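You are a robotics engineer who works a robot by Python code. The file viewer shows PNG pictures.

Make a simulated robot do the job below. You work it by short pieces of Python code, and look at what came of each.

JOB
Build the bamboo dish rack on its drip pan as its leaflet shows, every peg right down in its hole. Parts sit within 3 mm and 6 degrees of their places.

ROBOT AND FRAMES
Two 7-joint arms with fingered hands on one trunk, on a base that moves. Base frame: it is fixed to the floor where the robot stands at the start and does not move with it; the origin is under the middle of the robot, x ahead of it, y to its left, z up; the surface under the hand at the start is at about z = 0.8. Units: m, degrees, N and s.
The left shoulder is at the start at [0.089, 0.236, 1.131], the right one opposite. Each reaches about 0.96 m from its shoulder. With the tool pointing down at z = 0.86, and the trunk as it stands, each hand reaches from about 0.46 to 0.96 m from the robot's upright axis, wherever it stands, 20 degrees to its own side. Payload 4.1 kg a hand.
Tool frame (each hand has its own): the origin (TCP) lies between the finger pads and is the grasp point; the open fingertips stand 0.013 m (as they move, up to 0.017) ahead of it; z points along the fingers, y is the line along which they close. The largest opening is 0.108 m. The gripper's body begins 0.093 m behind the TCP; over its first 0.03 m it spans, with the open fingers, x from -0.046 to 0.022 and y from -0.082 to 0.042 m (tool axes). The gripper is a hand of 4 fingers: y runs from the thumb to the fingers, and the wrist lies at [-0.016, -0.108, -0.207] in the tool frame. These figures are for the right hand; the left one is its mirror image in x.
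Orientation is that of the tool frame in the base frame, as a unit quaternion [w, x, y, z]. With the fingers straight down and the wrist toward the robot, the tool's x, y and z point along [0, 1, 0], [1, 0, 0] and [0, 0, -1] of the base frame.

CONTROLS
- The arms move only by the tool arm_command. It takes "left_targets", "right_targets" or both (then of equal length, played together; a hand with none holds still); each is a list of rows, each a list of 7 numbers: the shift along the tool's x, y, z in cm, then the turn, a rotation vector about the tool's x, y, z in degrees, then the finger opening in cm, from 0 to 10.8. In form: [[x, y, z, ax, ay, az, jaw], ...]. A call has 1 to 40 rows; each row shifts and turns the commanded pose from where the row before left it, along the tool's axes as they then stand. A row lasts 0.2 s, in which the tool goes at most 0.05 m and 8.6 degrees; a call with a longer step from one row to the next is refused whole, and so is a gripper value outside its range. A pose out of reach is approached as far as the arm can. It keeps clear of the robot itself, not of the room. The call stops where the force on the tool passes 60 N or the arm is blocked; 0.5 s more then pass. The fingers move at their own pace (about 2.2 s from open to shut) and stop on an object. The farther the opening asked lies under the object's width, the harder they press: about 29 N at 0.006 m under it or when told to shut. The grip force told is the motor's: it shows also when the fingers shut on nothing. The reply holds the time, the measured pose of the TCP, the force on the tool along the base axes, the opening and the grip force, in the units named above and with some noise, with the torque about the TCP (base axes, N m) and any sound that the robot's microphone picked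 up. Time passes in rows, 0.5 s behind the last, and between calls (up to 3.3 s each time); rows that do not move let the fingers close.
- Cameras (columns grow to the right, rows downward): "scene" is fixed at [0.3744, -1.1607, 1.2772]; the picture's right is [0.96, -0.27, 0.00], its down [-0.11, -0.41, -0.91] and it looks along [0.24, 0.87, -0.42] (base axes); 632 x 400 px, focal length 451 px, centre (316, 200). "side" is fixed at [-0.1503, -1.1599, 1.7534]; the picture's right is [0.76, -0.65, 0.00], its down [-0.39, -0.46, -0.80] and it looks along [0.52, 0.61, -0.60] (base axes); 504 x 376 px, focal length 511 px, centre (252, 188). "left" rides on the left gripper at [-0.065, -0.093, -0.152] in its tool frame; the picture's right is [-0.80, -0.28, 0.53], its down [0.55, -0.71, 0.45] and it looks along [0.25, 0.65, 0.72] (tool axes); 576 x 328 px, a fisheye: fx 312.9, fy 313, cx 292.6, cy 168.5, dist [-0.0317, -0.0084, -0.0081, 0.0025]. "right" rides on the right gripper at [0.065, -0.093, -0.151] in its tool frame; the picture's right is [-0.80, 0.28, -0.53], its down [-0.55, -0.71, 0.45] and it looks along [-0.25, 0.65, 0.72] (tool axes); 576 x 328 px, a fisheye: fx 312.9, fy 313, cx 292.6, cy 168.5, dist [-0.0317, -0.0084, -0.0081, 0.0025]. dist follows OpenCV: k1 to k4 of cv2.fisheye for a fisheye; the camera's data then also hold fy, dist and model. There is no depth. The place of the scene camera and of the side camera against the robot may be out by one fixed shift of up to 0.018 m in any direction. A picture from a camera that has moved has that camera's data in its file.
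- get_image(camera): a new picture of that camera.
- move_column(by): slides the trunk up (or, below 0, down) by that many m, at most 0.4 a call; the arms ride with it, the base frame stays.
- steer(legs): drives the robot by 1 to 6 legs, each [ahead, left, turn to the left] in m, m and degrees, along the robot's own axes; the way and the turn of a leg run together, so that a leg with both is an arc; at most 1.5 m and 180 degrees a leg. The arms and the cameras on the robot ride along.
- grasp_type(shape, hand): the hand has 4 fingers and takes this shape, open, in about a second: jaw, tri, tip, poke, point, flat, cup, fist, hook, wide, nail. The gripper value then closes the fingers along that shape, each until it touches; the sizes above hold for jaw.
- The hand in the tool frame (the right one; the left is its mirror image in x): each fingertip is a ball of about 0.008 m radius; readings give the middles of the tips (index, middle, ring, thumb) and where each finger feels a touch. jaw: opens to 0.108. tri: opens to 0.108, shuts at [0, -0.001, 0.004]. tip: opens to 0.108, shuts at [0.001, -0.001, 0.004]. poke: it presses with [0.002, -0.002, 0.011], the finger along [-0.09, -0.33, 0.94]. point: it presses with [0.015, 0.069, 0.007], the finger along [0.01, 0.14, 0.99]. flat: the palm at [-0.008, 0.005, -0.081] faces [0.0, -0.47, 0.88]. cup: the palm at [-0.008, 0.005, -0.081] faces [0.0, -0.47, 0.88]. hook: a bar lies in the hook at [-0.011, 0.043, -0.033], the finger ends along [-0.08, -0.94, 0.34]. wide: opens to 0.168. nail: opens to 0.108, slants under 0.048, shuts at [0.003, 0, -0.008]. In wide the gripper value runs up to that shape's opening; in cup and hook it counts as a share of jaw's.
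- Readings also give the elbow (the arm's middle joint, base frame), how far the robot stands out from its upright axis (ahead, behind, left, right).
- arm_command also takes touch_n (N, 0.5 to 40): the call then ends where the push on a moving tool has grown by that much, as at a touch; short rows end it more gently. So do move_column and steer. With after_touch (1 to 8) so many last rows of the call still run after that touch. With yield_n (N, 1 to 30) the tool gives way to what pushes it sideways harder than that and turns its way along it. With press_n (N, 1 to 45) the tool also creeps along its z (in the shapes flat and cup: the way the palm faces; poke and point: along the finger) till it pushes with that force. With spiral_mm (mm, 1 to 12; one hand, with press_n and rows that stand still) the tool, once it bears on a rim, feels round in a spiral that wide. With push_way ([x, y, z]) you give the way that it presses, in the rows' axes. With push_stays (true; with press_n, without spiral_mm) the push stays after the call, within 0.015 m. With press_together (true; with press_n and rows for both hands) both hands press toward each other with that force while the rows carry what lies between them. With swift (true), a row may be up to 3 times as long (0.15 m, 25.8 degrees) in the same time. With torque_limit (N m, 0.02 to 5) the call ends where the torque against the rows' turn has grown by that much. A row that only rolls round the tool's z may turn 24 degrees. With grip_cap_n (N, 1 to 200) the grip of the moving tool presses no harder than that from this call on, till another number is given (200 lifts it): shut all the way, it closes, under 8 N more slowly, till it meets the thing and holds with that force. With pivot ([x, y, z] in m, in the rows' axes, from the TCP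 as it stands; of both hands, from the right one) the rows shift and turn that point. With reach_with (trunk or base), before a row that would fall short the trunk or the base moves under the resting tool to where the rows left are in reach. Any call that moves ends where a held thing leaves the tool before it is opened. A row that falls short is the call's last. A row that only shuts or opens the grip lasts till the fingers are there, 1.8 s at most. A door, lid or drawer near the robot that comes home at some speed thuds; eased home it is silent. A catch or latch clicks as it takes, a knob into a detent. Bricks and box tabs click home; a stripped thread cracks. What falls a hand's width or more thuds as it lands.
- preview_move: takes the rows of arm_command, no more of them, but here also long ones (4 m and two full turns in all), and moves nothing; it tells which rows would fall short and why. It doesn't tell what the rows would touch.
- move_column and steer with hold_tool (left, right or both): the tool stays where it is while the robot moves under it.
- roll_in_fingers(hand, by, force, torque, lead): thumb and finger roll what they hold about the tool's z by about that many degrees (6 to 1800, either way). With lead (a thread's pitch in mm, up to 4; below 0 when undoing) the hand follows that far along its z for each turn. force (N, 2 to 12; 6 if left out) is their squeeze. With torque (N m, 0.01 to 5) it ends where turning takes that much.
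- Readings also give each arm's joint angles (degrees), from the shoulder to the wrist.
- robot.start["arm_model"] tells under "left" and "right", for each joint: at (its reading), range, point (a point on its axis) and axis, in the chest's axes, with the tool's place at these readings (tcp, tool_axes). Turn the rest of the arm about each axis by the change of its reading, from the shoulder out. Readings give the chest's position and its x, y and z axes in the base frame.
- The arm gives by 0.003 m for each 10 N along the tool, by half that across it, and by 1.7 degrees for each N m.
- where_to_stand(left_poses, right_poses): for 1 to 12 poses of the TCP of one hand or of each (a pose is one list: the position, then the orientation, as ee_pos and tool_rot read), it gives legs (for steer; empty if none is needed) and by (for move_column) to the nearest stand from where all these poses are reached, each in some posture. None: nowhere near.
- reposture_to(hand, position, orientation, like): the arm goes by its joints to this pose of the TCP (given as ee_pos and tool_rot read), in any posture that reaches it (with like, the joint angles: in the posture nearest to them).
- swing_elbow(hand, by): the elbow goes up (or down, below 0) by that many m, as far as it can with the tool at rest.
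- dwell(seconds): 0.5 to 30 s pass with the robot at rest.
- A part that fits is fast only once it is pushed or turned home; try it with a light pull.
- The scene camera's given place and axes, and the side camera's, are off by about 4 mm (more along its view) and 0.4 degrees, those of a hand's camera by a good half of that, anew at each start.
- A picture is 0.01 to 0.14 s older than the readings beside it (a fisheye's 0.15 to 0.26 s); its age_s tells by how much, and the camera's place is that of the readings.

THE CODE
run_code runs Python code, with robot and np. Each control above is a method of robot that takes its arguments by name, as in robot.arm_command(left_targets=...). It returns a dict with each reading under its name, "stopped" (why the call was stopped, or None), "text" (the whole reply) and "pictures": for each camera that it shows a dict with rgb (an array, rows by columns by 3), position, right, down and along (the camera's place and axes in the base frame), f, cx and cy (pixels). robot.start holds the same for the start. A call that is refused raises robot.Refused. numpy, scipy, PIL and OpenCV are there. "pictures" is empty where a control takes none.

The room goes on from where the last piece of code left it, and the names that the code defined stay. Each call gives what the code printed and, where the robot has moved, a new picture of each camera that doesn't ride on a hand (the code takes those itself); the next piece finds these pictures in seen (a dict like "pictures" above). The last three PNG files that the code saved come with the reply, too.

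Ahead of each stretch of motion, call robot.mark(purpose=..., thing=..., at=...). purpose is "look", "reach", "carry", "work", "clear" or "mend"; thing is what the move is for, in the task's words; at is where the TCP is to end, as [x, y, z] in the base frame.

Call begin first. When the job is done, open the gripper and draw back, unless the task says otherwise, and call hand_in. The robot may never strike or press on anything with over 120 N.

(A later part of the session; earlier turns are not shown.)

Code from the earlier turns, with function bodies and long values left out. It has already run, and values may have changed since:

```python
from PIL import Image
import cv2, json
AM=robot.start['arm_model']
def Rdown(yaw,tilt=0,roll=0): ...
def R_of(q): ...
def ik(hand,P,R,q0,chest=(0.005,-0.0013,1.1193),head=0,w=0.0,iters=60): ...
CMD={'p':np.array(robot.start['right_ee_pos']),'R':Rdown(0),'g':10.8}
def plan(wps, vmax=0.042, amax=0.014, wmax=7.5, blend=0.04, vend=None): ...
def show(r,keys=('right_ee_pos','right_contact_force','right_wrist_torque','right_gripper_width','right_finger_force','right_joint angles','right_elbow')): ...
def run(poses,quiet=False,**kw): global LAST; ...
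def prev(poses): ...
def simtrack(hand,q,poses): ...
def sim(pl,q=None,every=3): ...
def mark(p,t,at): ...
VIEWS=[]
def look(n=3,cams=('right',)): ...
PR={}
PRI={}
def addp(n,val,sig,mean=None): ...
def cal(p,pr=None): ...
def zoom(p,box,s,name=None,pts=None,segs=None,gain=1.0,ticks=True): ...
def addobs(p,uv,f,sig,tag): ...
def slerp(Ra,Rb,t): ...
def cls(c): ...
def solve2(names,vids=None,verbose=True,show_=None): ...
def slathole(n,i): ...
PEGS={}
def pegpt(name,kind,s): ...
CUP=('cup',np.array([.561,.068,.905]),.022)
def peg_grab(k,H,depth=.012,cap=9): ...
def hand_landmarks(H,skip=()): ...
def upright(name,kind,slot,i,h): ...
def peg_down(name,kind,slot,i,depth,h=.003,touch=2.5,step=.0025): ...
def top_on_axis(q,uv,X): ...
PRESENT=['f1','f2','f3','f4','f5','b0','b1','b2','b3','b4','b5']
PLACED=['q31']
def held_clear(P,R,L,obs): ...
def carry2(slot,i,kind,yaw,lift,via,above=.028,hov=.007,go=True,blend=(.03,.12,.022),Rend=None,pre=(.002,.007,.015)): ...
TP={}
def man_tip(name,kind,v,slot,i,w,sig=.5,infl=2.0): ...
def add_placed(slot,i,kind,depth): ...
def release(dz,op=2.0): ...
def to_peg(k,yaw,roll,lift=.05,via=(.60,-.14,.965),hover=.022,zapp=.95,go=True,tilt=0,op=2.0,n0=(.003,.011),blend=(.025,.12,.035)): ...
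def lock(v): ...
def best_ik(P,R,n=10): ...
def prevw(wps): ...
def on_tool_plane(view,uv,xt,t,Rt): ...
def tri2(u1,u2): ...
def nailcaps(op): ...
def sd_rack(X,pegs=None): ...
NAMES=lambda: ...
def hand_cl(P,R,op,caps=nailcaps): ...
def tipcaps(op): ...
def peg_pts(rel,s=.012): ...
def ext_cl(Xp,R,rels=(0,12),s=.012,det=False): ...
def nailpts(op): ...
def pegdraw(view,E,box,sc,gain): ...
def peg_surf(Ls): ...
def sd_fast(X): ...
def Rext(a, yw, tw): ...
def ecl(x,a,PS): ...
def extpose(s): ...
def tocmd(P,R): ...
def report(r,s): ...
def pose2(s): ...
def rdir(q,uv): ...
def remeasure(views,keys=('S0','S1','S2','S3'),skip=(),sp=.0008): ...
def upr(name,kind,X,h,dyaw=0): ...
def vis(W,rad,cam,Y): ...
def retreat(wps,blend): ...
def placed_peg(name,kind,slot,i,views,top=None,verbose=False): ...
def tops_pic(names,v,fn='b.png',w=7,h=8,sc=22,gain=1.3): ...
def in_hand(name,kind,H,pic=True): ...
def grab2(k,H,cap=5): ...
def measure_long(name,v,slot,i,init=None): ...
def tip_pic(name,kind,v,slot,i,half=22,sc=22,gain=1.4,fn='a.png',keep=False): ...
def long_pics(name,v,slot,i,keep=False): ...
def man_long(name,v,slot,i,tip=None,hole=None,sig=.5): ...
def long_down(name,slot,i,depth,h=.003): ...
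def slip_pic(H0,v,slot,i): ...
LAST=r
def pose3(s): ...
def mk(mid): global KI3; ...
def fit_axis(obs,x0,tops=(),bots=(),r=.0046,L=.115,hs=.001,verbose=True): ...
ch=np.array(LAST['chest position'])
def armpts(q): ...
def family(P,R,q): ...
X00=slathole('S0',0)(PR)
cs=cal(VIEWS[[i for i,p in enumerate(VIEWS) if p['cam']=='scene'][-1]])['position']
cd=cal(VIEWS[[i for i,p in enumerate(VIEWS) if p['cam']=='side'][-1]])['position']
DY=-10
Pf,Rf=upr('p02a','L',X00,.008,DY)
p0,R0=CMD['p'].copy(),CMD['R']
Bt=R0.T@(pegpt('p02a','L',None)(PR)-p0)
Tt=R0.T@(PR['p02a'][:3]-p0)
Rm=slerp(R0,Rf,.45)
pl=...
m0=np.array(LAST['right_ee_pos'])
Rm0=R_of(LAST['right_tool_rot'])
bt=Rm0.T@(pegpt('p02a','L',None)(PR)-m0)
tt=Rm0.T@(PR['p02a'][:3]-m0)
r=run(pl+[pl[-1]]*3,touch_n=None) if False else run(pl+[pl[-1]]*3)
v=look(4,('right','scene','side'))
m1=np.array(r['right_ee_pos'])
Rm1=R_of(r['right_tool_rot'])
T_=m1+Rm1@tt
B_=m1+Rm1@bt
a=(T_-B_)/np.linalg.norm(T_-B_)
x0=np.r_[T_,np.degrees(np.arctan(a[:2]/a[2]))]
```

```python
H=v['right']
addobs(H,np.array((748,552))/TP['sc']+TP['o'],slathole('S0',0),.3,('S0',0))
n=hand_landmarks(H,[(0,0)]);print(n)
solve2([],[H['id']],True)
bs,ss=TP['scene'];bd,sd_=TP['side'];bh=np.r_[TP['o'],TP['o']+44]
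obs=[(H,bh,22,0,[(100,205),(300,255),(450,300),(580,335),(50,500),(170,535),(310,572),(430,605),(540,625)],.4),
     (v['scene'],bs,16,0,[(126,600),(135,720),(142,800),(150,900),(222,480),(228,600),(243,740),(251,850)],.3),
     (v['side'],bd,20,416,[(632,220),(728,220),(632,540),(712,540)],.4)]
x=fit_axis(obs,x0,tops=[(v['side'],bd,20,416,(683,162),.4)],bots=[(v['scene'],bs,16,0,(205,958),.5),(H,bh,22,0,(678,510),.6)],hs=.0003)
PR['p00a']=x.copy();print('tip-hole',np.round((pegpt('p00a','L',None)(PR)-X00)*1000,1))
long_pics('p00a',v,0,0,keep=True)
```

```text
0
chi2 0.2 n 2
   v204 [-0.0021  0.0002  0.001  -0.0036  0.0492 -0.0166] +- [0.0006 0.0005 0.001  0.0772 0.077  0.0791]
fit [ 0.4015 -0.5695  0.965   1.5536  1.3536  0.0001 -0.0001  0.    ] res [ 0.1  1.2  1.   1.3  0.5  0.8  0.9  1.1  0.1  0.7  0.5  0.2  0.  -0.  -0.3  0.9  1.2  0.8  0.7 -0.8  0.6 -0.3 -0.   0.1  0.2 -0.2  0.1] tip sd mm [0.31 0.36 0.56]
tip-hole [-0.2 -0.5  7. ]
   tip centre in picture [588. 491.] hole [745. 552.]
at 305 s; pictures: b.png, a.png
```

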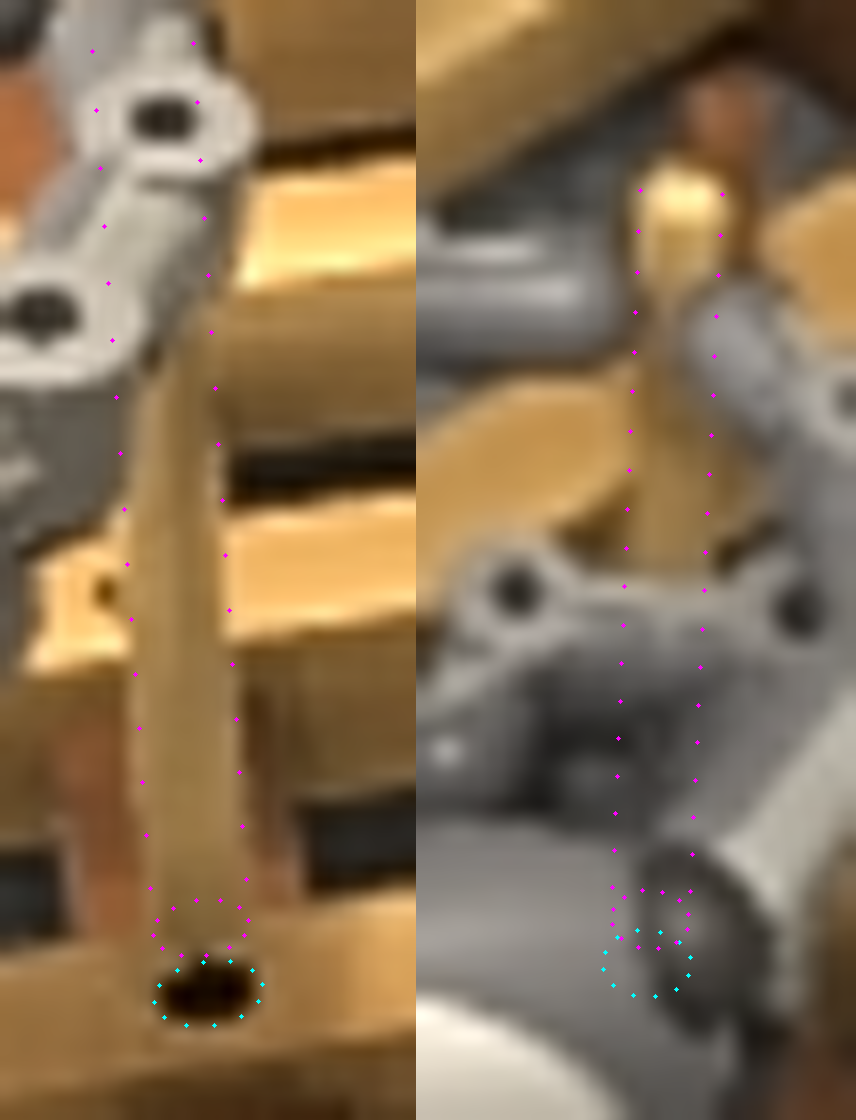

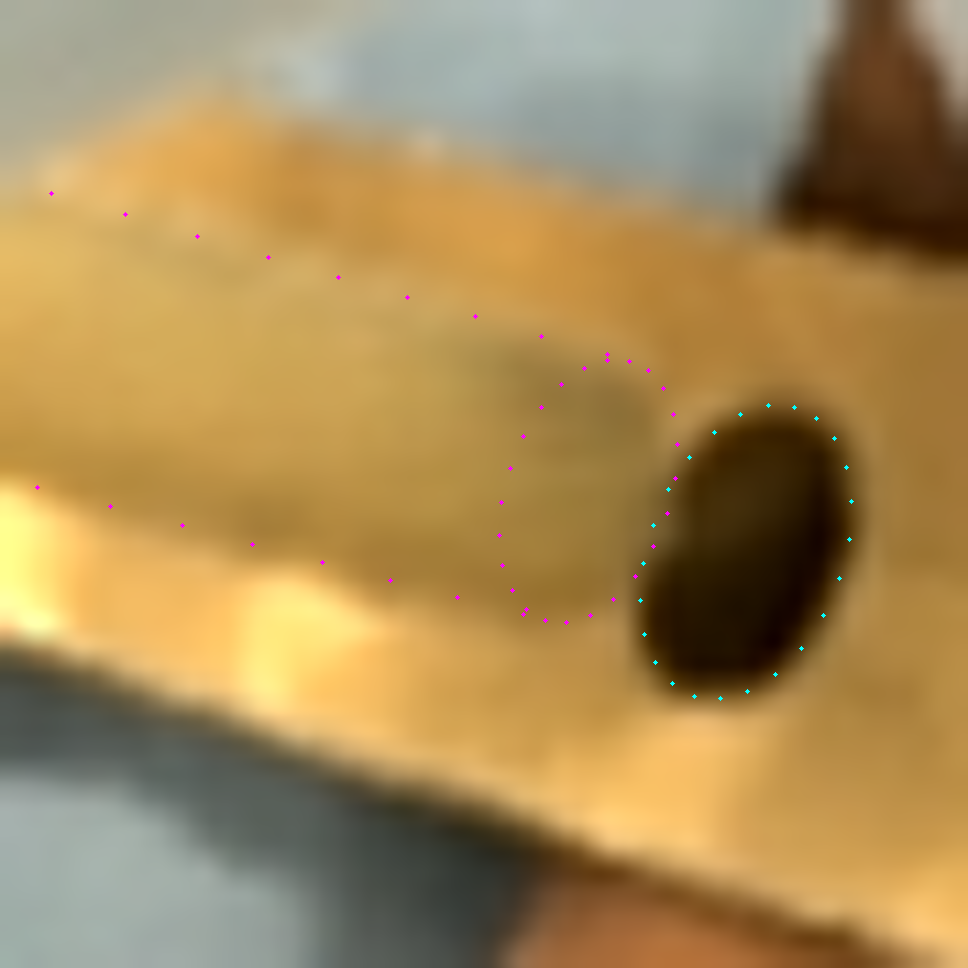

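```python
HOLD={}
def hold_set(name):
    m0=np.array(LAST['right_ee_pos']);Rm0=R_of(LAST['right_tool_rot'])
    HOLD.update(bt=Rm0.T@(pegpt(name,'L',None)(PR)-m0),tt=Rm0.T@(PR[name][:3]-m0))
def tipnow(X,r=None):
    r=LAST if r is None else r
    return np.array(r['right_ee_pos'])+R_of(r['right_tool_rot'])@HOLD['bt']-X
def pred_peg(name):
    m=np.array(LAST['right_ee_pos']);Rm=R_of(LAST['right_tool_rot']);T_=m+Rm@HOLD['tt'];B_=m+Rm@HOLD['bt'];a=(T_-B_)/np.linalg.norm(T_-B_)
    x=np.r_[T_,np.degrees(np.arctan(a[:2]/a[2]))];addp(name,x,[.0015,.0015,.002,3,3]);PEGS[name]=(0,0,'L');return x
def enter(name,slot,i,h=.0025,din=.0045,tn=1.3,up=True):
    X=slathole('S%d'%slot,i)(PR);hold_set(name);p0,R0=CMD['p'].copy(),CMD['R'];gg=CMD['g']
    P,R=upright(name,'L',slot,i,h) if up else (p0+X+[0,0,h]-pegpt(name,'L',None)(PR),R0)
    mark('work','long light peg down into its hole',P-[0,0,h+din])
    r=run([(p0+(P-p0)*[a,a,b],slerp(R0,R,a),gg) for a,b in((.45,.25),(.9,.6),(1,.9),(1,1))],quiet=True,touch_n=tn);e=tipnow(X);print('   lined up, tip-hole mm',np.round(e*1000,1),r['stopped'])
    if r['stopped']: show(r);return None
    P=P-np.r_[.7*e[:2],0];hh=e[2]
    dzs=np.r_[.0003,np.arange(.001,hh+din,.0008),hh+din]
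    r=run([(P-[0,0,dz],R,gg) for dz in dzs],quiet=True,touch_n=tn);e=tipnow(X);print('   tip-hole mm',np.round(e*1000,1),r['stopped'],r['right_contact_force'],r['right_fingertips'],r.get('right_touch'))
    if r['stopped']: CMD['p'][2]=P[2]-(hh-e[2])
    return e
e=enter('p00a',0,0)
v2=look(3,('right','scene','side'));pred_peg('p00b')
PR['v%d'%v2['right']['id']]=PR['v%d'%H['id']].copy();PRI['v%d'%v2['right']['id']]=PRI['v%d'%H['id']]
long_pics('p00b',v2,0,0)
```

```text
lined up, tip-hole mm [-0.4 -0.7  2. ] None
   tip-hole mm [ 1.2 -0.4 -4.8] None [-0.6, -0.2, -0.8] [[0.0029, 0.0088, -0.0063], [-0.0092, -0.0015, -0.0628], [-0.0273, -0.0046, -0.0706], [0.0018, -0.0103, -0.0089]] [[0.0006, 0.0045, -0.0033], None, None, [-0.0014, -0.0037, -0.0027]]
   tip centre in picture [473. 485.] hole [409. 481.]
at 309 s; pictures: scene, side, b.png, a.png
```

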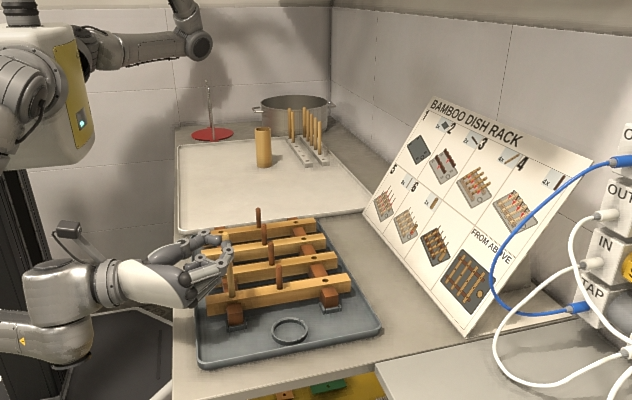

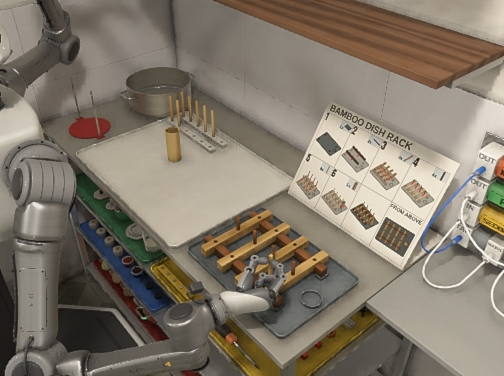

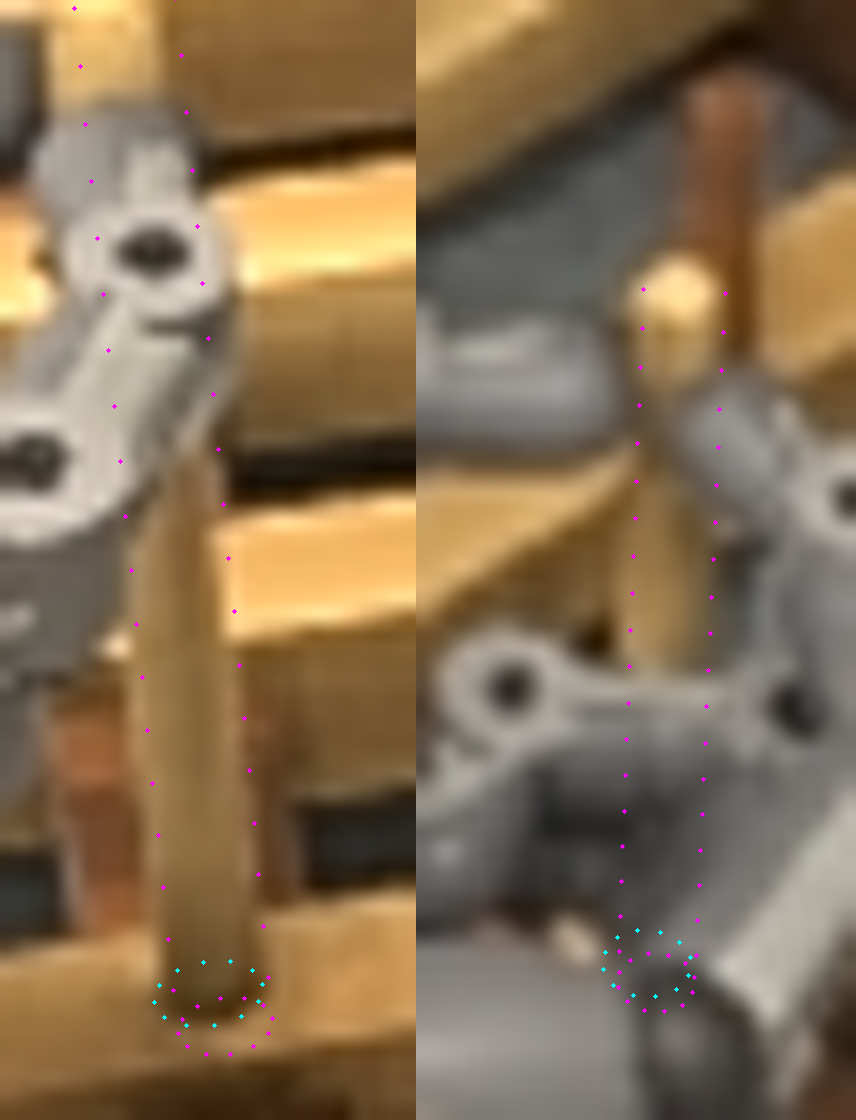

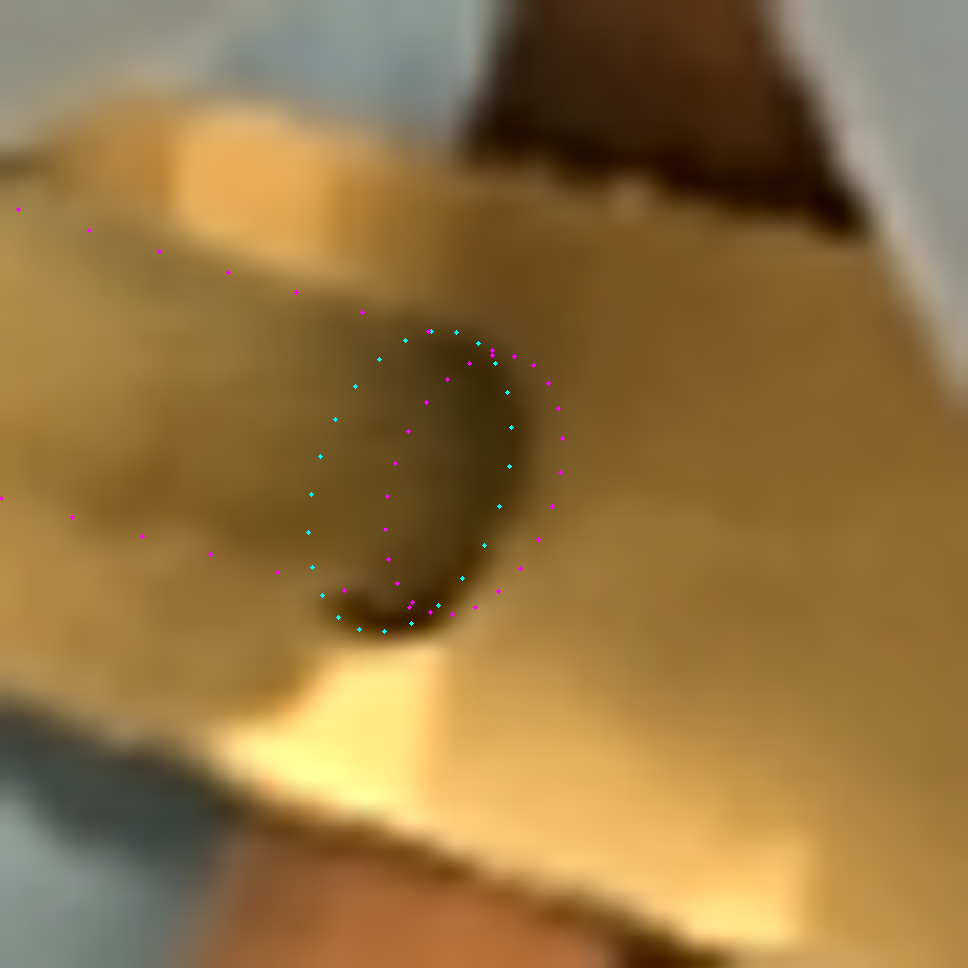

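```python
def deeper(slot,i,depth,tn=2.5,shift=(0,0)):
    X=slathole('S%d'%slot,i)(PR);d0=-tipnow(X)[2];P=CMD['p'].copy();R=CMD['R'];gg=CMD['g'];D=depth-d0
    dzs=np.r_[.001,.003,.006,np.arange(.010,D-.001,.004),D]
    mark('work','long light peg down into its hole',P-[0,0,D])
    r=run([(P-[0,0,dz]+np.r_[shift,0]*min(1,dz/.01),R,gg) for dz in dzs],quiet=True,touch_n=tn);e=tipnow(X)
    print('   tip-hole mm',np.round(e*1000,1),r['stopped'],r['right_contact_force'],r['right_fingertips'],r.get('right_touch'))
    if r['stopped']: CMD['p'][2]=P[2]-(-e[2]-d0)
    return e
print(hand_cl(CMD['p']-[0,0,.03],CMD['R'],.02))
e=deeper(0,0,.034,shift=(.0005,0))
v2=look(3,('right','scene','side'));pred_peg('p00b')
long_pics('p00b',v2,0,0)
```

```text
(np.float64(0.020728830033203395), 'S0', array([-0.029,  0.002, -0.044]))
   tip-hole mm [ -0.3  -0.3 -30. ] stopped in row 9 (right hand): the force on the tool changed by as much as was asked; the commanded pose now lies on the row's line, as far along as the tool got [-0.2, -0.4, 0.2] [[0.0029, 0.0088, -0.0063], [-0.0092, -0.0015, -0.0628], [-0.0273, -0.0046, -0.0706], [0.0018, -0.0103, -0.0089]] [[-0.0009, 0.0048, -0.0024], None, None, [-0.001, -0.0039, -0.0023]]
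   tip centre in picture [463. 481.] hole [-224.  299.]
at 311 s; pictures: scene, side, b.png, a.png
```

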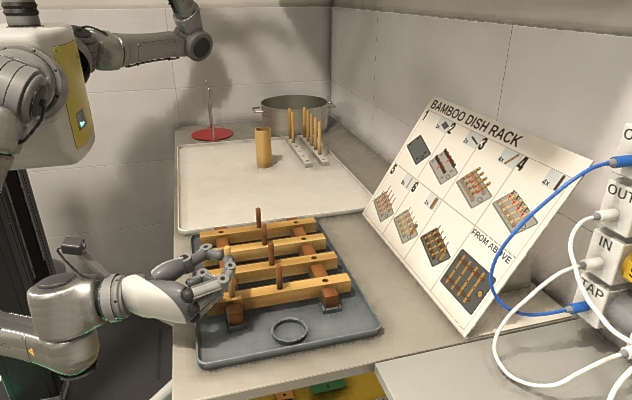

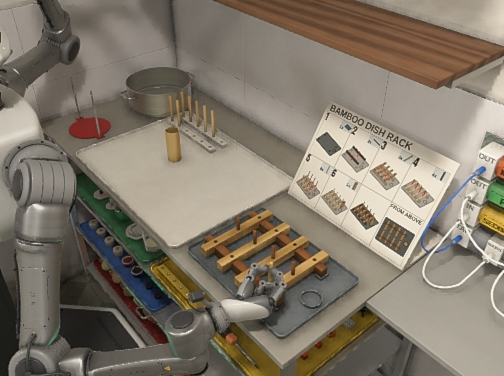

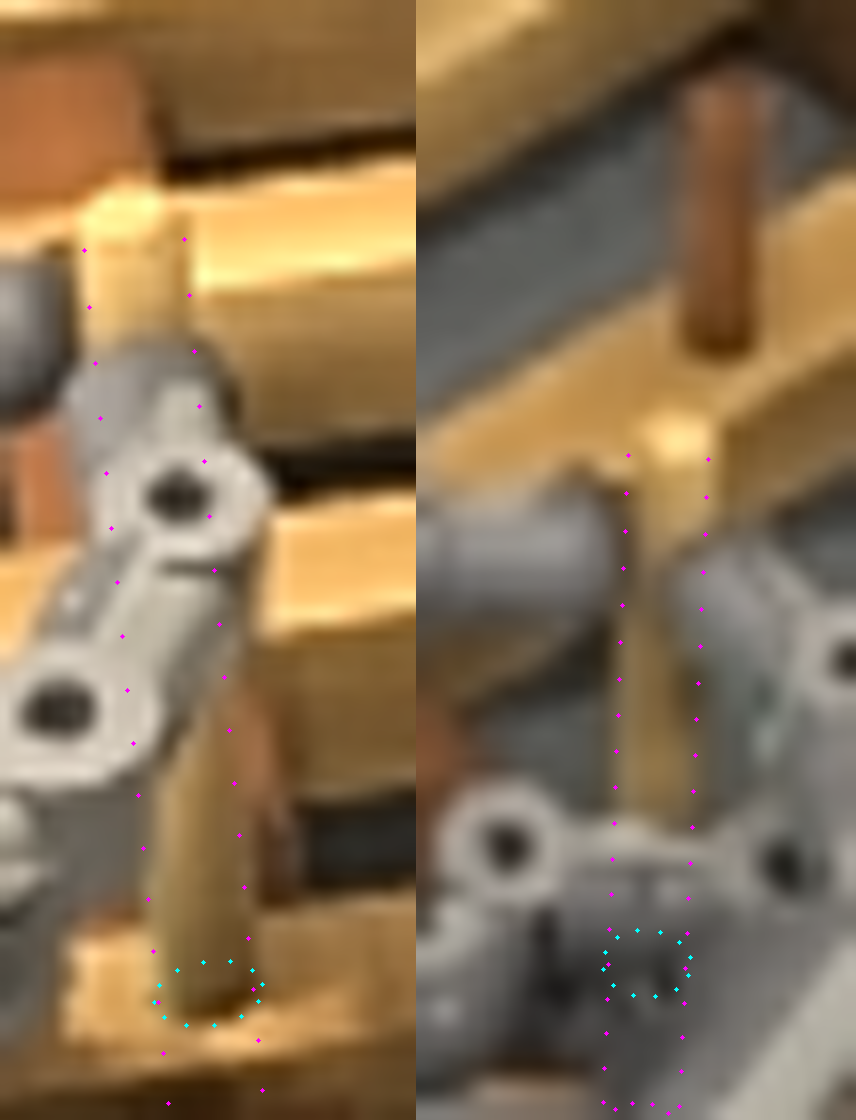

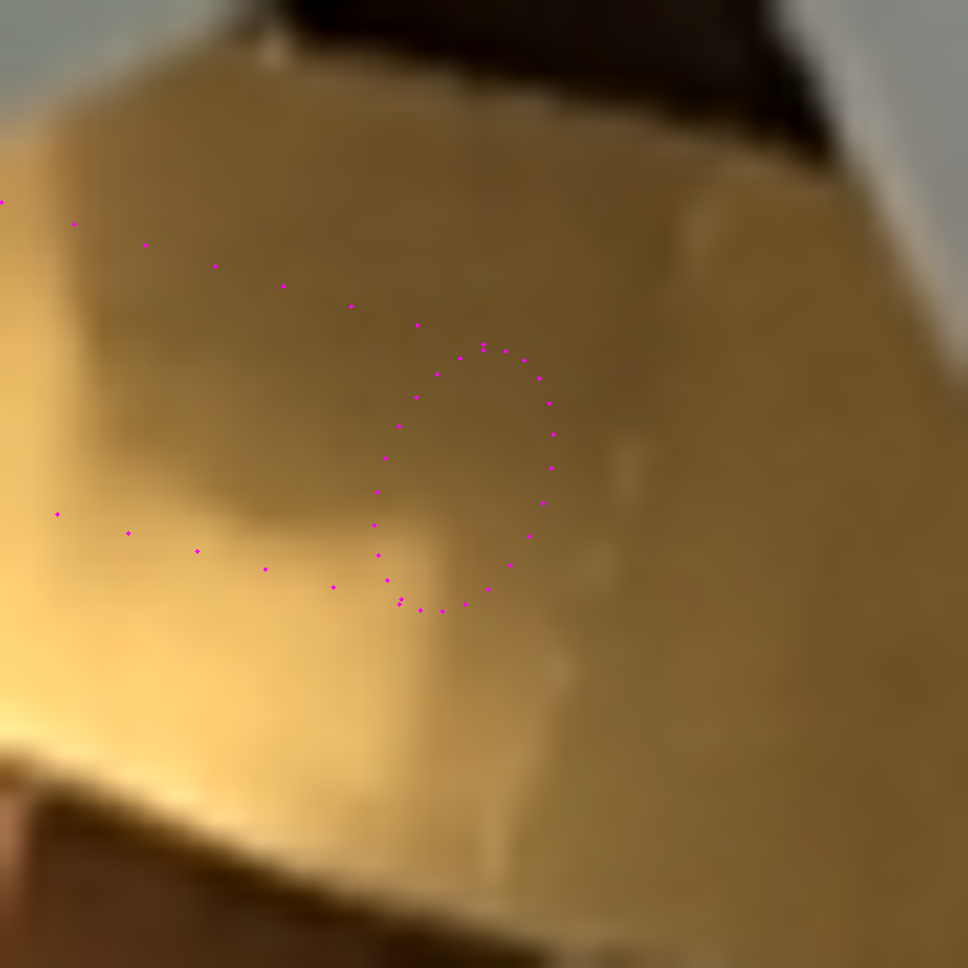

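```python
release(0,op=2.2)
p0,R0=CMD['p'].copy(),CMD['R']
pl=plan([(p0+[0,0,.03],R0,2.2),(p0+[.005,0,.085],R0,2.2)],vmax=.035,amax=.008,blend=[.02])
o=prev(pl)
if 'every row is in reach' in o['text']:
    mark('clear','long light peg in its hole',pl[-1][0]);r=run(pl+[pl[-1]])
    v=look(4,('scene','side'))
    add_placed(0,0,'L',.030);print(PR['q00'])
    tops_pic(['q00','q01'],v)
    x=placed_peg('q00m','L',0,0,[v['scene'],v['side']],top=.928,verbose=True)
```

```text
open 0.0224 [-0.2, -0.6, 0.7] None None
7 rows: every row is in reach
right fingertips at the last pose, as now bent (base frame): [[0.406, -0.591, 0.996], [0.359, -0.588, 0.979], [0.351, -0.585, 0.961], [0.387, -0.558, 0.998]]
t 314.8 stopped: None | ee_pos=[0.4045, -0.5703, 0.9972] contact_force=[-0.3, -0.5, 0.1] wrist_torque=[-0.01, -0.03, 0.02] gripper_width=0.0224 finger_force=0.0 joint angles=[-32.1, 32.3, 41.2, 115.4, -75.1, 18.8, -132.5] elbow=[-0.1159, -0.4472, 0.8433]
    ["right joints allow a turn about the tool's z of: [360.0, -20.0]", 'stops so far: 1, the hardest at 78 N']
    err mm [-0.9  2.  -1.1] deg [-0.08  0.03  0.33]
[ 0.3986 -0.5717  0.928   0.      0.    ]
chi2 5.7 n 12
   q00m [ 0.3984 -0.5717  0.93    0.009   0.0933] +- [0.0007 0.001  0.0009 0.6088 1.4968]
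at 315 s; pictures: scene, side, b.png
```

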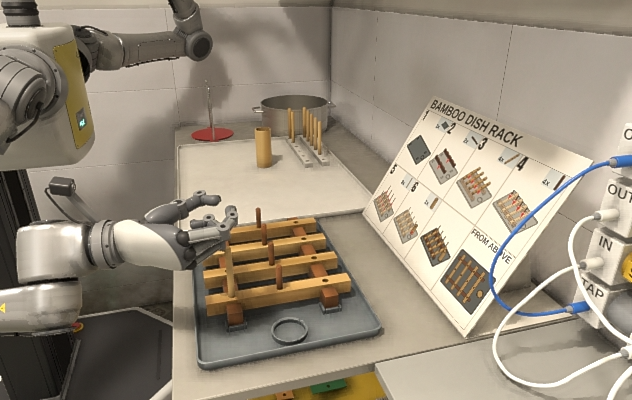

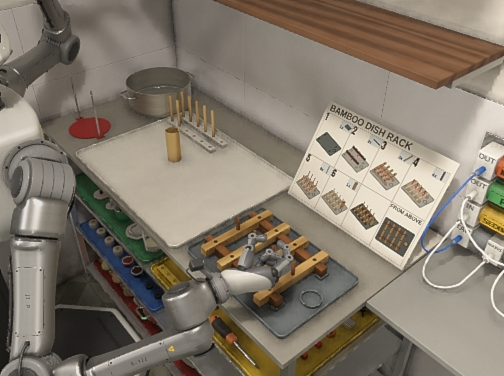

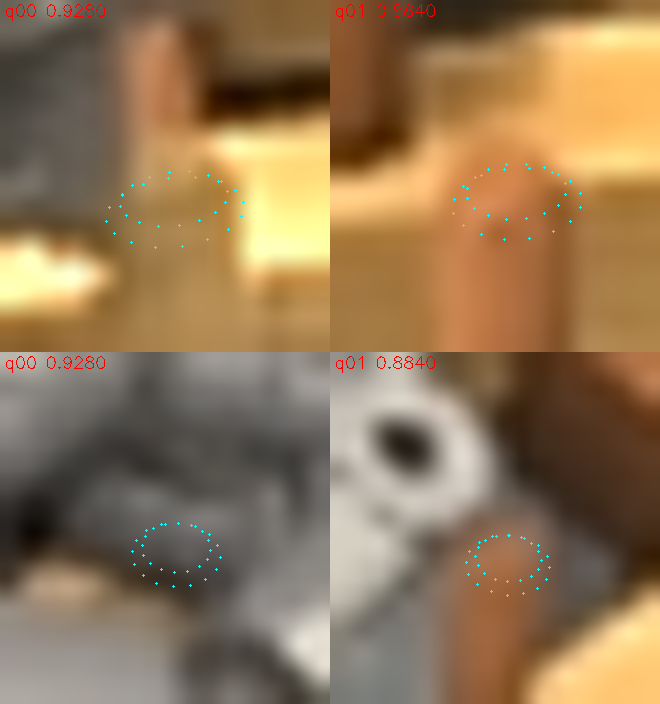

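```python
pts,axs=armpts(LAST['right_joint angles']);print(np.round(pts,3));print(np.round(axs,2));print(ch,LAST['chest position'])
print(AM['right']['range'])
```

```text
[[ 0.068 -0.164  1.112]
 [ 0.057 -0.237  1.115]
 [-0.002 -0.294  1.034]
 [-0.116 -0.447  0.843]
 [-0.028 -0.513  0.849]
 [ 0.171 -0.567  0.96 ]
 [ 0.225 -0.575  0.964]]
[[-0.   -0.96  0.3 ]
 [-0.85  0.16  0.5 ]
 [-0.51 -0.49 -0.71]
 [-0.46 -0.54  0.71]
 [ 0.88 -0.41  0.26]
 [ 0.03  0.57  0.82]
 [ 0.98 -0.15  0.08]]
[0.0027 0.0001 1.1109] [0.002, -0.0001, 1.1106]
[[-66.0, 170.0], [-23.0, 147.0], [-147.0, 147.0], [2.0, 144.0], [-164.0, 164.0], [-115.0, 115.0], [-172.0, 172.0]]
at 315 s; pictures: none, as the robot has not moved
```

```python
def armsph(q):
    pts,axs=armpts(q);F=pts[4]+axs[4]*((pts[5]-pts[4])@axs[4]);C=[]
    for A,B,r in((pts[2],pts[3],.06),(pts[3],pts[4],.055),(pts[4],F,.045),(F,pts[5],.048),(pts[5],pts[6],.048),(pts[6],pts[6]+axs[6]*.06,.04)):
        C+= [np.r_[x,r] for x in np.linspace(A,B,7)]
    return np.array(C)
def arm_cl(pl,q=None,verbose=True):
    o=simtrack('right',LAST['right_joint angles'] if q is None else q,pl);out=[]
    for (P,R,_),(q_,el) in zip(pl,o):
        C=armsph(q_);d1=(sd_rack(C[:,:3],PLACED+PRESENT)-C[:,3]).min();d2=(np.hypot(np.maximum(.29-C[:,0],0),np.maximum(C[:,2]-.815,0))-C[:,3]).min()
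        d3=(np.hypot(np.maximum(np.hypot(C[:,0]-CUP[1][0],C[:,1]-CUP[1][1])-.022,0),np.maximum(C[:,2]-CUP[1][2],0))-C[:,3]).min()
        out.append((d1,d2,d3))
        if verbose: print(np.round(P,3),np.round(q_),np.round(el,2),'rack %.0f counter %.0f cup %.0f'%(d1*1e3,d2*1e3,d3*1e3))
    return np.min(out,0),o[-1][0]
PINCH=np.array([-.0003,-.0008,.0037])
k='b1';Rg=Rdown(-15,0,6);tg=PR[k][:3]+[0,0,.018]-Rg@PINCH
pl=plan([([.52,-.43,1.005],Rdown(-35,-8,68),2.4),([.63,-.18,1.0],Rdown(-18,-5,35),2.4),(np.r_[tg[:2],.975],Rg,2.4),(tg,Rg,2.4)],blend=[.1,.12,.035],vmax=.046,amax=.013)
print(arm_cl(pl));prev(pl)
```

```text
[ 0.41  -0.567  0.999] [ -32.   34.   40.  115.  -77.   18. -131.] [-0.11 -0.46  0.85] rack 70 counter 99 cup 601
[ 0.42  -0.554  0.999] [ -33.   37.   39.  115.  -79.   17. -130.] [-0.11 -0.47  0.86] rack 62 counter 101 cup 605
[ 0.437 -0.534  1.   ] [ -34.   43.   37.  116.  -83.   16. -125.] [-0.11 -0.5   0.89] rack 53 counter 106 cup 611
[ 0.458 -0.507  1.001] [ -35.   53.   35.  117.  -92.   14. -116.] [-0.1  -0.54  0.94] rack 48 counter 125 cup 595
[ 0.48  -0.48   1.003] [ -35.   61.   34.  118. -102.   17. -104.] [-0.07 -0.57  0.97] rack 55 counter 152 cup 571
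[ 0.501 -0.449  1.004] [ -29.   65.   33.  120. -109.   24.  -99.] [-0.04 -0.59  0.98] rack 74 counter 165 cup 543
[ 0.523 -0.414  1.004] [ -22.   70.   29.  121. -115.   31.  -94.] [ 0.  -0.6  1. ] rack 104 counter 177 cup 510
[ 0.544 -0.373  1.004] [ -12.   75.   21.  123. -119.   38.  -90.] [ 0.05 -0.61  1.02] rack 121 counter 189 cup 472
[ 0.563 -0.332  1.003] [   2.   79.    9.  124. -122.   44.  -86.] [ 0.11 -0.61  1.04] rack 131 counter 198 cup 432
[ 0.582 -0.29   1.002] [  18.   78.   -5.  123. -123.   52.  -86.] [ 0.16 -0.61  1.05] rack 139 counter 207 cup 393
[ 0.6   -0.248  1.001] [  33.   73.  -15.  122. -125.   61.  -89.] [ 0.22 -0.59  1.05] rack 124 counter 182 cup 354
[ 0.618 -0.206  0.999] [  44.   67.  -23.  119. -126.   70.  -91.] [ 0.28 -0.56  1.04] rack 102 counter 169 cup 315
[ 0.635 -0.163  0.997] [  52.   60.  -29.  116. -128.   77.  -93.] [ 0.33 -0.52  1.04] rack 82 counter 171 cup 278
[ 0.651 -0.12   0.994] [  60.   53.  -34.  111. -131.   83.  -95.] [ 0.38 -0.48  1.05] rack 96 counter 178 cup 243
[ 0.668 -0.078  0.991] [  66.   46.  -39.  104. -133.   87.  -97.] [ 0.41 -0.43  1.06] rack 127 counter 187 cup 213
[ 0.683 -0.035  0.987] [  71.   39.  -43.   97. -134.   90.  -98.] [ 0.44 -0.38  1.07] rack 133 counter 199 cup 188
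[0.699 0.008 0.983] [  76.   32.  -46.   88. -136.   92. -101.] [ 0.46 -0.33  1.09] rack 146 counter 213 cup 172
[0.715 0.051 0.979] [  81.   25.  -49.   77. -137.   92. -105.] [ 0.47 -0.27  1.1 ] rack 149 counter 228 cup 166
[0.726 0.083 0.971] [  84.   19.  -50.   68. -138.   92. -108.] [ 0.47 -0.23  1.11] rack 132 counter 230 cup 165
[0.729 0.091 0.951] [  84.   17.  -51.   65. -139.   90. -108.] [ 0.47 -0.21  1.1 ] rack 111 counter 211 cup 151
[0.729 0.091 0.942] [  83.   17.  -51.   65. -139.   90. -108.] [ 0.47 -0.22  1.1 ] rack 102 counter 202 cup 143
(array([0.0482, 0.0994, 0.143 ]), array([  83.1054,   16.9412,  -51.4817,   65.3512, -139.3691,   89.781 , -107.802 ]))
21 rows: every row is in reach
right fingertips at the last pose, as now bent (base frame): [[0.744, 0.09, 0.95], [0.718, 0.08, 0.991], [0.709, 0.064, 0.999], [0.707, 0.098, 0.951]]
at 315 s; pictures: scene, side
```

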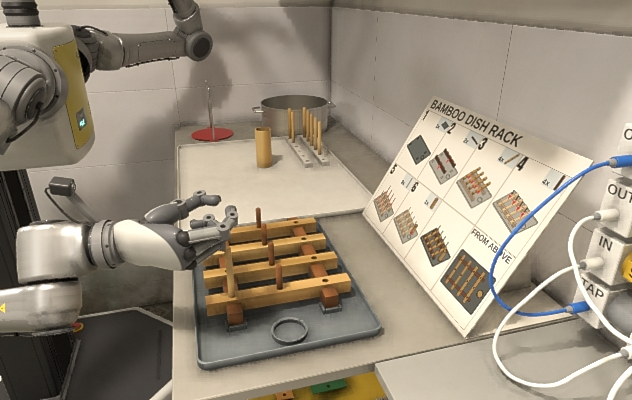

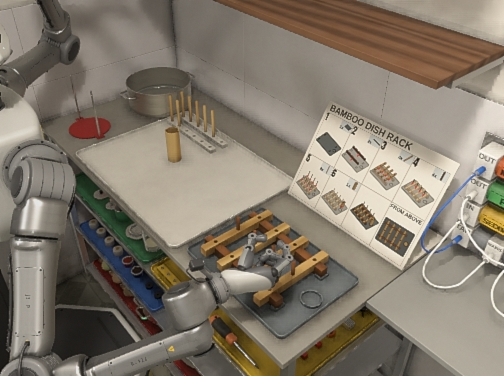

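```python
def tricaps(op):
    d=(op-.028)/2;C=[]
    def chain(pts,rs):
        for i in range(len(pts)-1):
            for s in np.linspace(0,1,5): C.append(np.r_[np.array(pts[i])*(1-s)+np.array(pts[i+1])*s,rs[i]*(1-s)+rs[i+1]*s])
    for x0,x1 in((.009,.015),(-.01,-.008),(-.028,-.03)):
        chain([(x0,.022+d,.004),(x0,.036+d,-.009),((x0+x1)/2,.047+.7*d,-.036),(x1,.03,-.085)],[.008,.008,.0095,.011])
    chain([(0,-.022-d,.003),(-.001,-.033-d,-.021),(.001,-.0415-.6*d,-.057),(.003,-.033,-.10)],[.008,.0105,.012,.015])
    chain([(-.028,-.008,-.06),(-.029,-.004,-.045),(-.031,.0245,-.040),(-.03,.032,-.087)],[.008,.008,.009,.011])
    for x in(.008,-.012,-.032): chain([(x,.026,-.094),(x,-.06,-.13)],[.018,.018])
    chain([(.065,-.093,-.151),(.075,-.11,-.175)],[.025,.025])
    return np.array(C)
pl=plan([([.52,-.43,1.015],Rdown(-35,-8,68),2.4),([.63,-.18,1.005],Rdown(-18,-5,35),2.4),(np.r_[tg[:2],.975],Rg,2.4),(tg,Rg,2.4)],blend=[.1,.12,.035],vmax=.046,amax=.013)
print([round(hand_cl(P,R,.1,tricaps)[0]*1000) for P,R,_ in [(CMD['p'],CMD['R'],0)]+pl[:9]])
mark('reach','long light peg in its holder',tg)
r=robot.grasp_type(shape='tri',hand='right');LAST=r;CMD['g']=10.8;print(r['stopped'],r['right_fingertips'],r['right_gripper_width'])
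pl=plan([([.52,-.43,1.015],Rdown(-35,-8,68),6.),([.63,-.18,1.005],Rdown(-18,-5,35),2.4),(np.r_[tg[:2],.975],Rg,2.4),(tg,Rg,2.4)],blend=[.1,.12,.035],vmax=.046,amax=.013)
o=prev(pl)
if 'every row is in reach' in o['text']:
    r=run(pl+[pl[-1]]*3);print(r['right_fingertips'])
    v=look(4,('right','scene','side'));H=lock(v)
```

```text
[33, 30, 28, 32, 34, 51, 77, 112, 119, 131]
None [[0.0095, 0.061, 0.004], [-0.01, 0.0559, 0.0036], [-0.0264, -0.0084, -0.0606], [-0.0068, -0.06, 0.0024]] 0.1025
21 rows: every row is in reach
right fingertips at the last pose, as now bent (base frame): [[0.787, 0.087, 0.939], [0.778, 0.07, 0.937], [0.709, 0.064, 0.999], [0.666, 0.102, 0.939]]
t 321.6 stopped: None | ee_pos=[0.7256, 0.0931, 0.9409] contact_force=[1.1, 0.5, 0.0] wrist_torque=[0.02, -0.04, 0.0] gripper_width=0.024 finger_force=0.1 joint angles=[81.2, 16.6, -49.9, 68.7, -142.0, 91.9, -107.3] elbow=[0.4729, -0.2198, 1.0919]
    ["right joints allow a turn about the tool's z of: [60.0, -50.0]", 'stops so far: 1, the hardest at 78 N']
    err mm [-3.8  2.5 -1.5] deg [-0.3  -0.17  0.43]
[[0.0083, 0.0199, 0.0041], [-0.0093, 0.0198, 0.0046], [-0.0264, -0.0084, -0.0606], [-0.0008, -0.0214, 0.003]]
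['f4', 'f5', 'b1', 'b2', 'b3', 'b4', 'b5']
chi2 112.1 n 150
   v215 [-0.0001  0.0008  0.0002 -0.0257 -0.0405 -0.0102] +- [0.0003 0.0003 0.0003 0.0706 0.0647 0.0615]
chi2 106.7 n 154
   v215 [-0.      0.0006  0.0001 -0.0124 -0.0378  0.0196] +- [0.0003 0.0003 0.0003 0.0705 0.0651 0.0607]
tool by camera - measured mm [-0.8  0.6 -0. ] cmd [-4.5  3.1 -1.5]
at 322 s; pictures: scene, side, a.png
```

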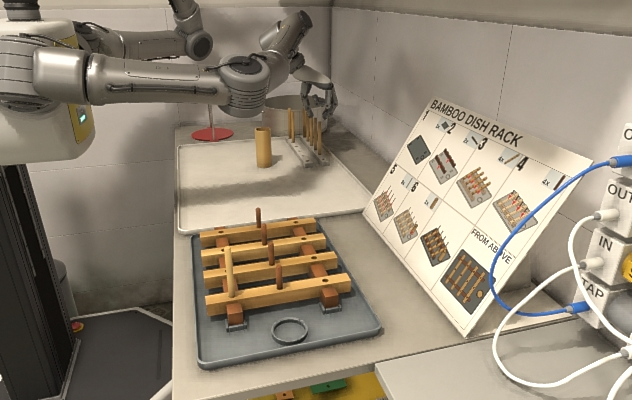

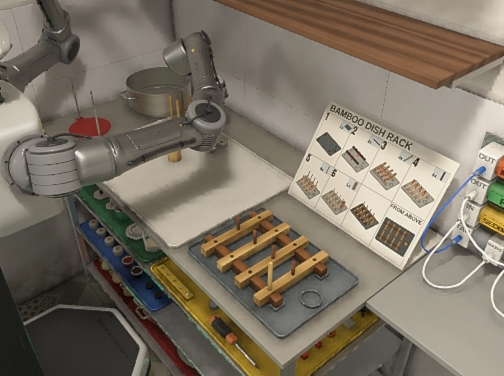

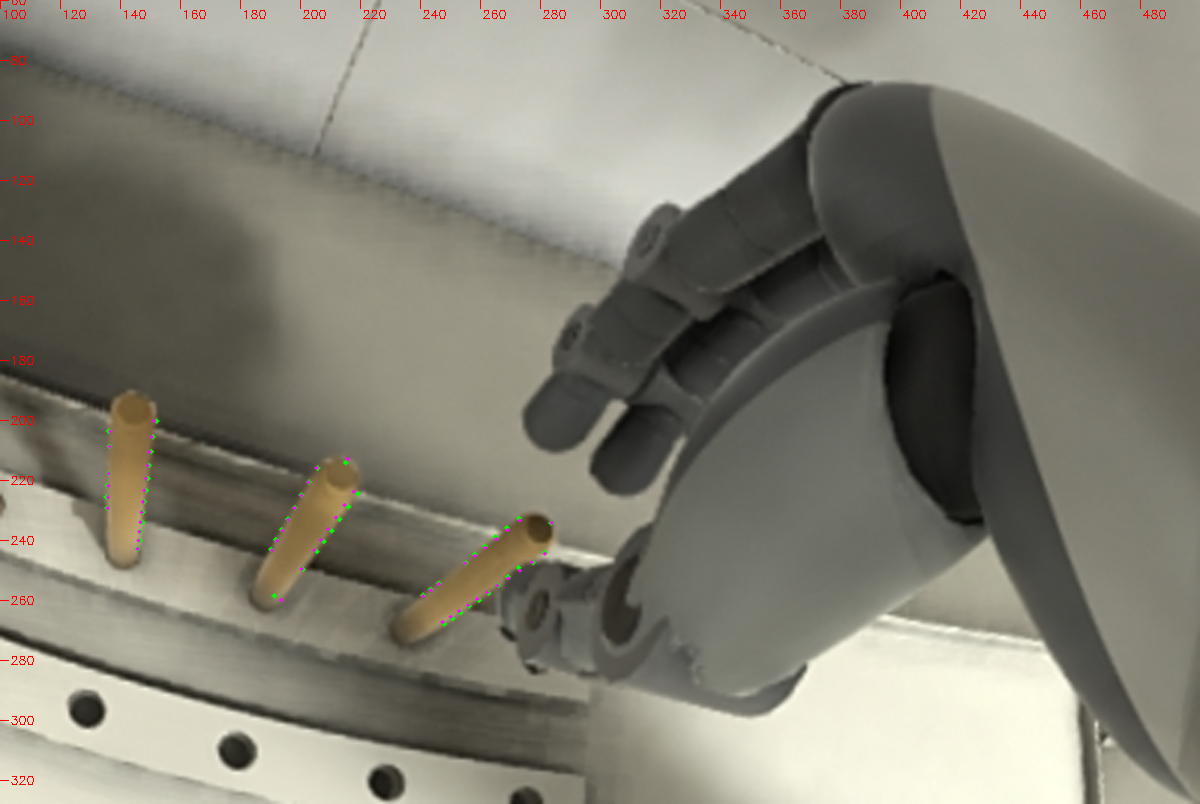

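```python
x=placed_peg('q00m','L',0,0,[v['scene'],v['side']],top=.928,verbose=True)
x=placed_peg('q01m','S',0,1,[v['scene'],v['side']],top=.884,verbose=True)
tops_pic(['q00','q01','q11'],v)
VS=v
PINCH=np.array([-.0005,.001,.004]);DEPTH=.013
r=peg_grab('b1',H,depth=.013,cap=6)
if r is not None:
    Hh=look(3);Image.fromarray(zoom(Hh,(230,190,340,300),8,gain=1.6)).save('a.png')
```

```text
chi2 6.5 n 25
   q00m [ 0.3985 -0.5721  0.9302  0.5418  0.1401] +- [0.0005 0.0007 0.0008 0.4939 0.9063]
chi2 19.3 n 52
   q01m [ 0.473  -0.5722  0.8875 -0.2555  0.5419] +- [0.0004 0.0006 0.0009 0.8203 1.2706]
move [  3.   -2.4 -29.2]
t 324.5 stopped: None | ee_pos=[0.7291, 0.0909, 0.9125] contact_force=[0.8, -0.1, 0.8] wrist_torque=[0.0, 0.0, -0.01] gripper_width=0.0001 finger_force=6.2 joint angles=[79.2, 16.3, -51.6, 68.1, -143.0, 89.3, -106.6] elbow=[0.4708, -0.2191, 1.0805]
    ["right joints allow a turn about the tool's z of: [60.0, -50.0]", 'stops so far: 1, the hardest at 78 N']
    err mm [-3.3  2.7 -0.7] deg [-0.3  -0.17  0.26]
[[0.0101, 0.007, 0.0055], [-0.0091, 0.0061, 0.0045], [-0.0273, -0.0069, -0.064], [0.0006, -0.0087, 0.0022]] [[0.0048, 0.0039, 0.0043], [-0.0044, 0.004, 0.0035], None, [0.001, -0.002, 0.0027]]
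at 324 s; pictures: scene, side, b.png, a.png
```

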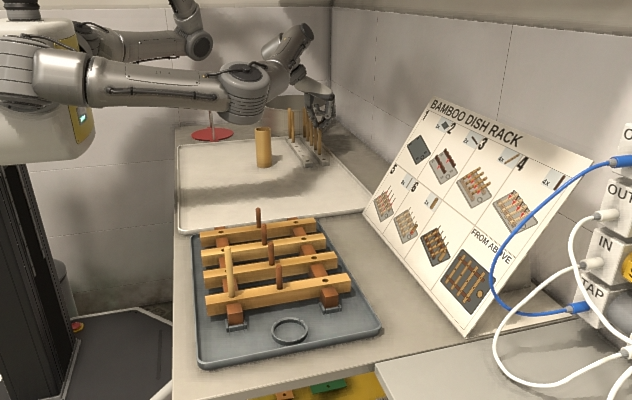

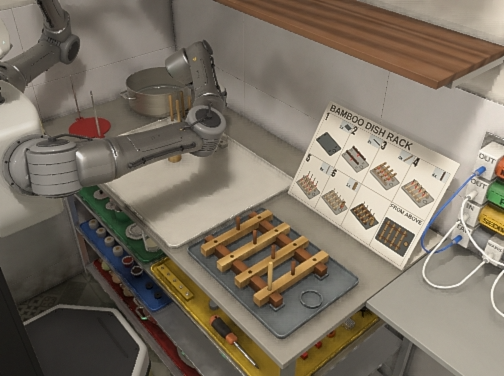

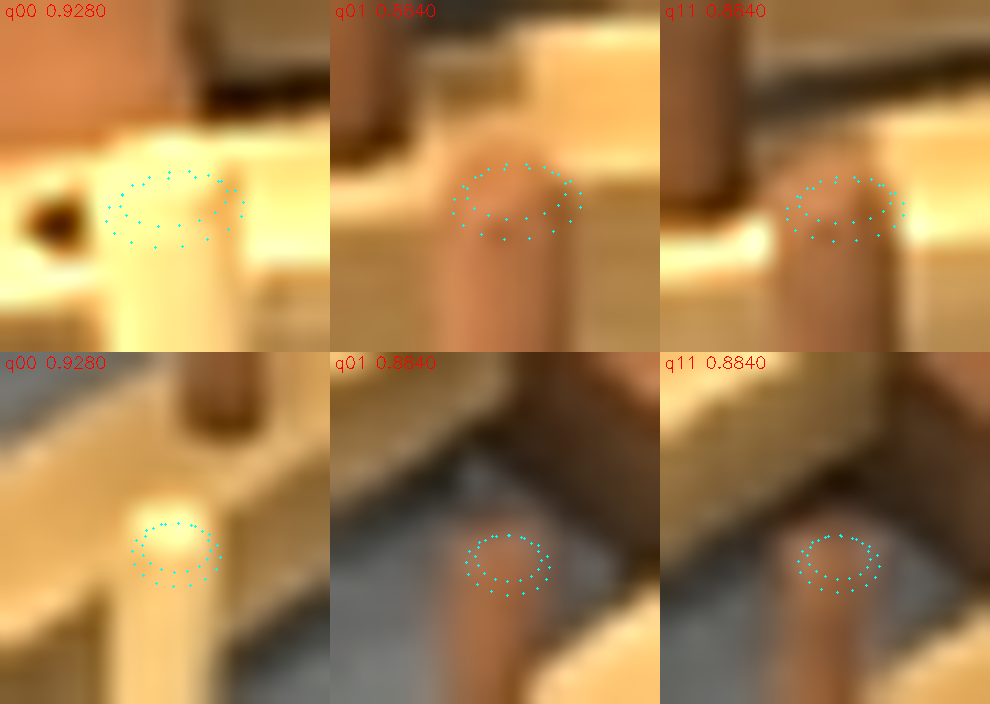

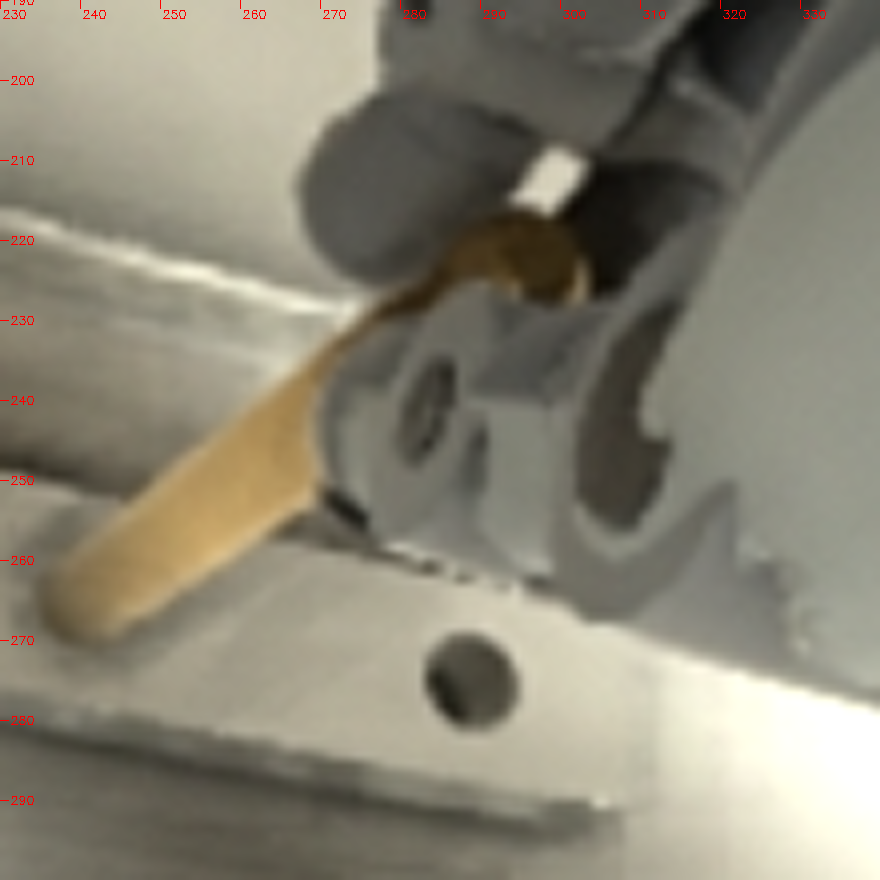

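```python
PRESENT.remove('b1')
PINCH=np.array([.0003,.0015,.0038])
for yaw in (-80,-90):
    pl=carry2(3,0,'L',yaw,.06,[.60,-.15,.99],above=.03,go=False)
    if pl is not None:
        R=pl[-1][1];low=[(pl[-1][0]-[0,0,.04],R,0.)]
        print(yaw,arm_cl(pl+low,verbose=False),hand_cl(low[0][0],R,.024,tricaps));prev(pl+low)
```

```text
rows 21 peg clearance 39.6 b2 hand 33.4 b2 hand at bottom (np.float64(0.06430082745461776), 'q31')
21 rows: every row is in reach
right fingertips at the last pose, as now bent (base frame): [[0.408, -0.364, 0.951], [0.388, -0.367, 0.95], [0.362, -0.358, 1.016], [0.396, -0.35, 0.952]]
-80 (array([0.0868, 0.1645, 0.1148]), array([  36.6708,   70.0523,  -22.3781,  139.0031, -120.7612,  134.7058,  -46.2138])) (np.float64(0.0590323718377937), 'S3', array([-0.028,  0.02 ,  0.004]))
22 rows: every row is in reach
right fingertips at the last pose, as now bent (base frame): [[0.408, -0.364, 0.911], [0.388, -0.367, 0.91], [0.362, -0.358, 0.976], [0.396, -0.35, 0.912]]
rows 21 peg clearance 39.6 b2 hand 33.4 b2 hand at bottom (np.float64(0.06701911719573), 'q31')
21 rows: every row is in reach
right fingertips at the last pose, as now bent (base frame): [[0.407, -0.366, 0.952], [0.387, -0.365, 0.95], [0.363, -0.352, 1.016], [0.398, -0.35, 0.953]]
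-90 (array([0.0833, 0.137 , 0.1148]), array([  36.8156,   64.6359,  -21.0422,  135.9108, -121.1869,  143.0065,  -38.9852])) (np.float64(0.05831964291308652), 'S3', array([-0.028,  0.02 ,  0.004]))
22 rows: every row is in reach
right fingertips at the last pose, as now bent (base frame): [[0.407, -0.366, 0.912], [0.387, -0.365, 0.91], [0.363, -0.352, 0.976], [0.398, -0.35, 0.913]]
at 324 s; pictures: scene, side
```

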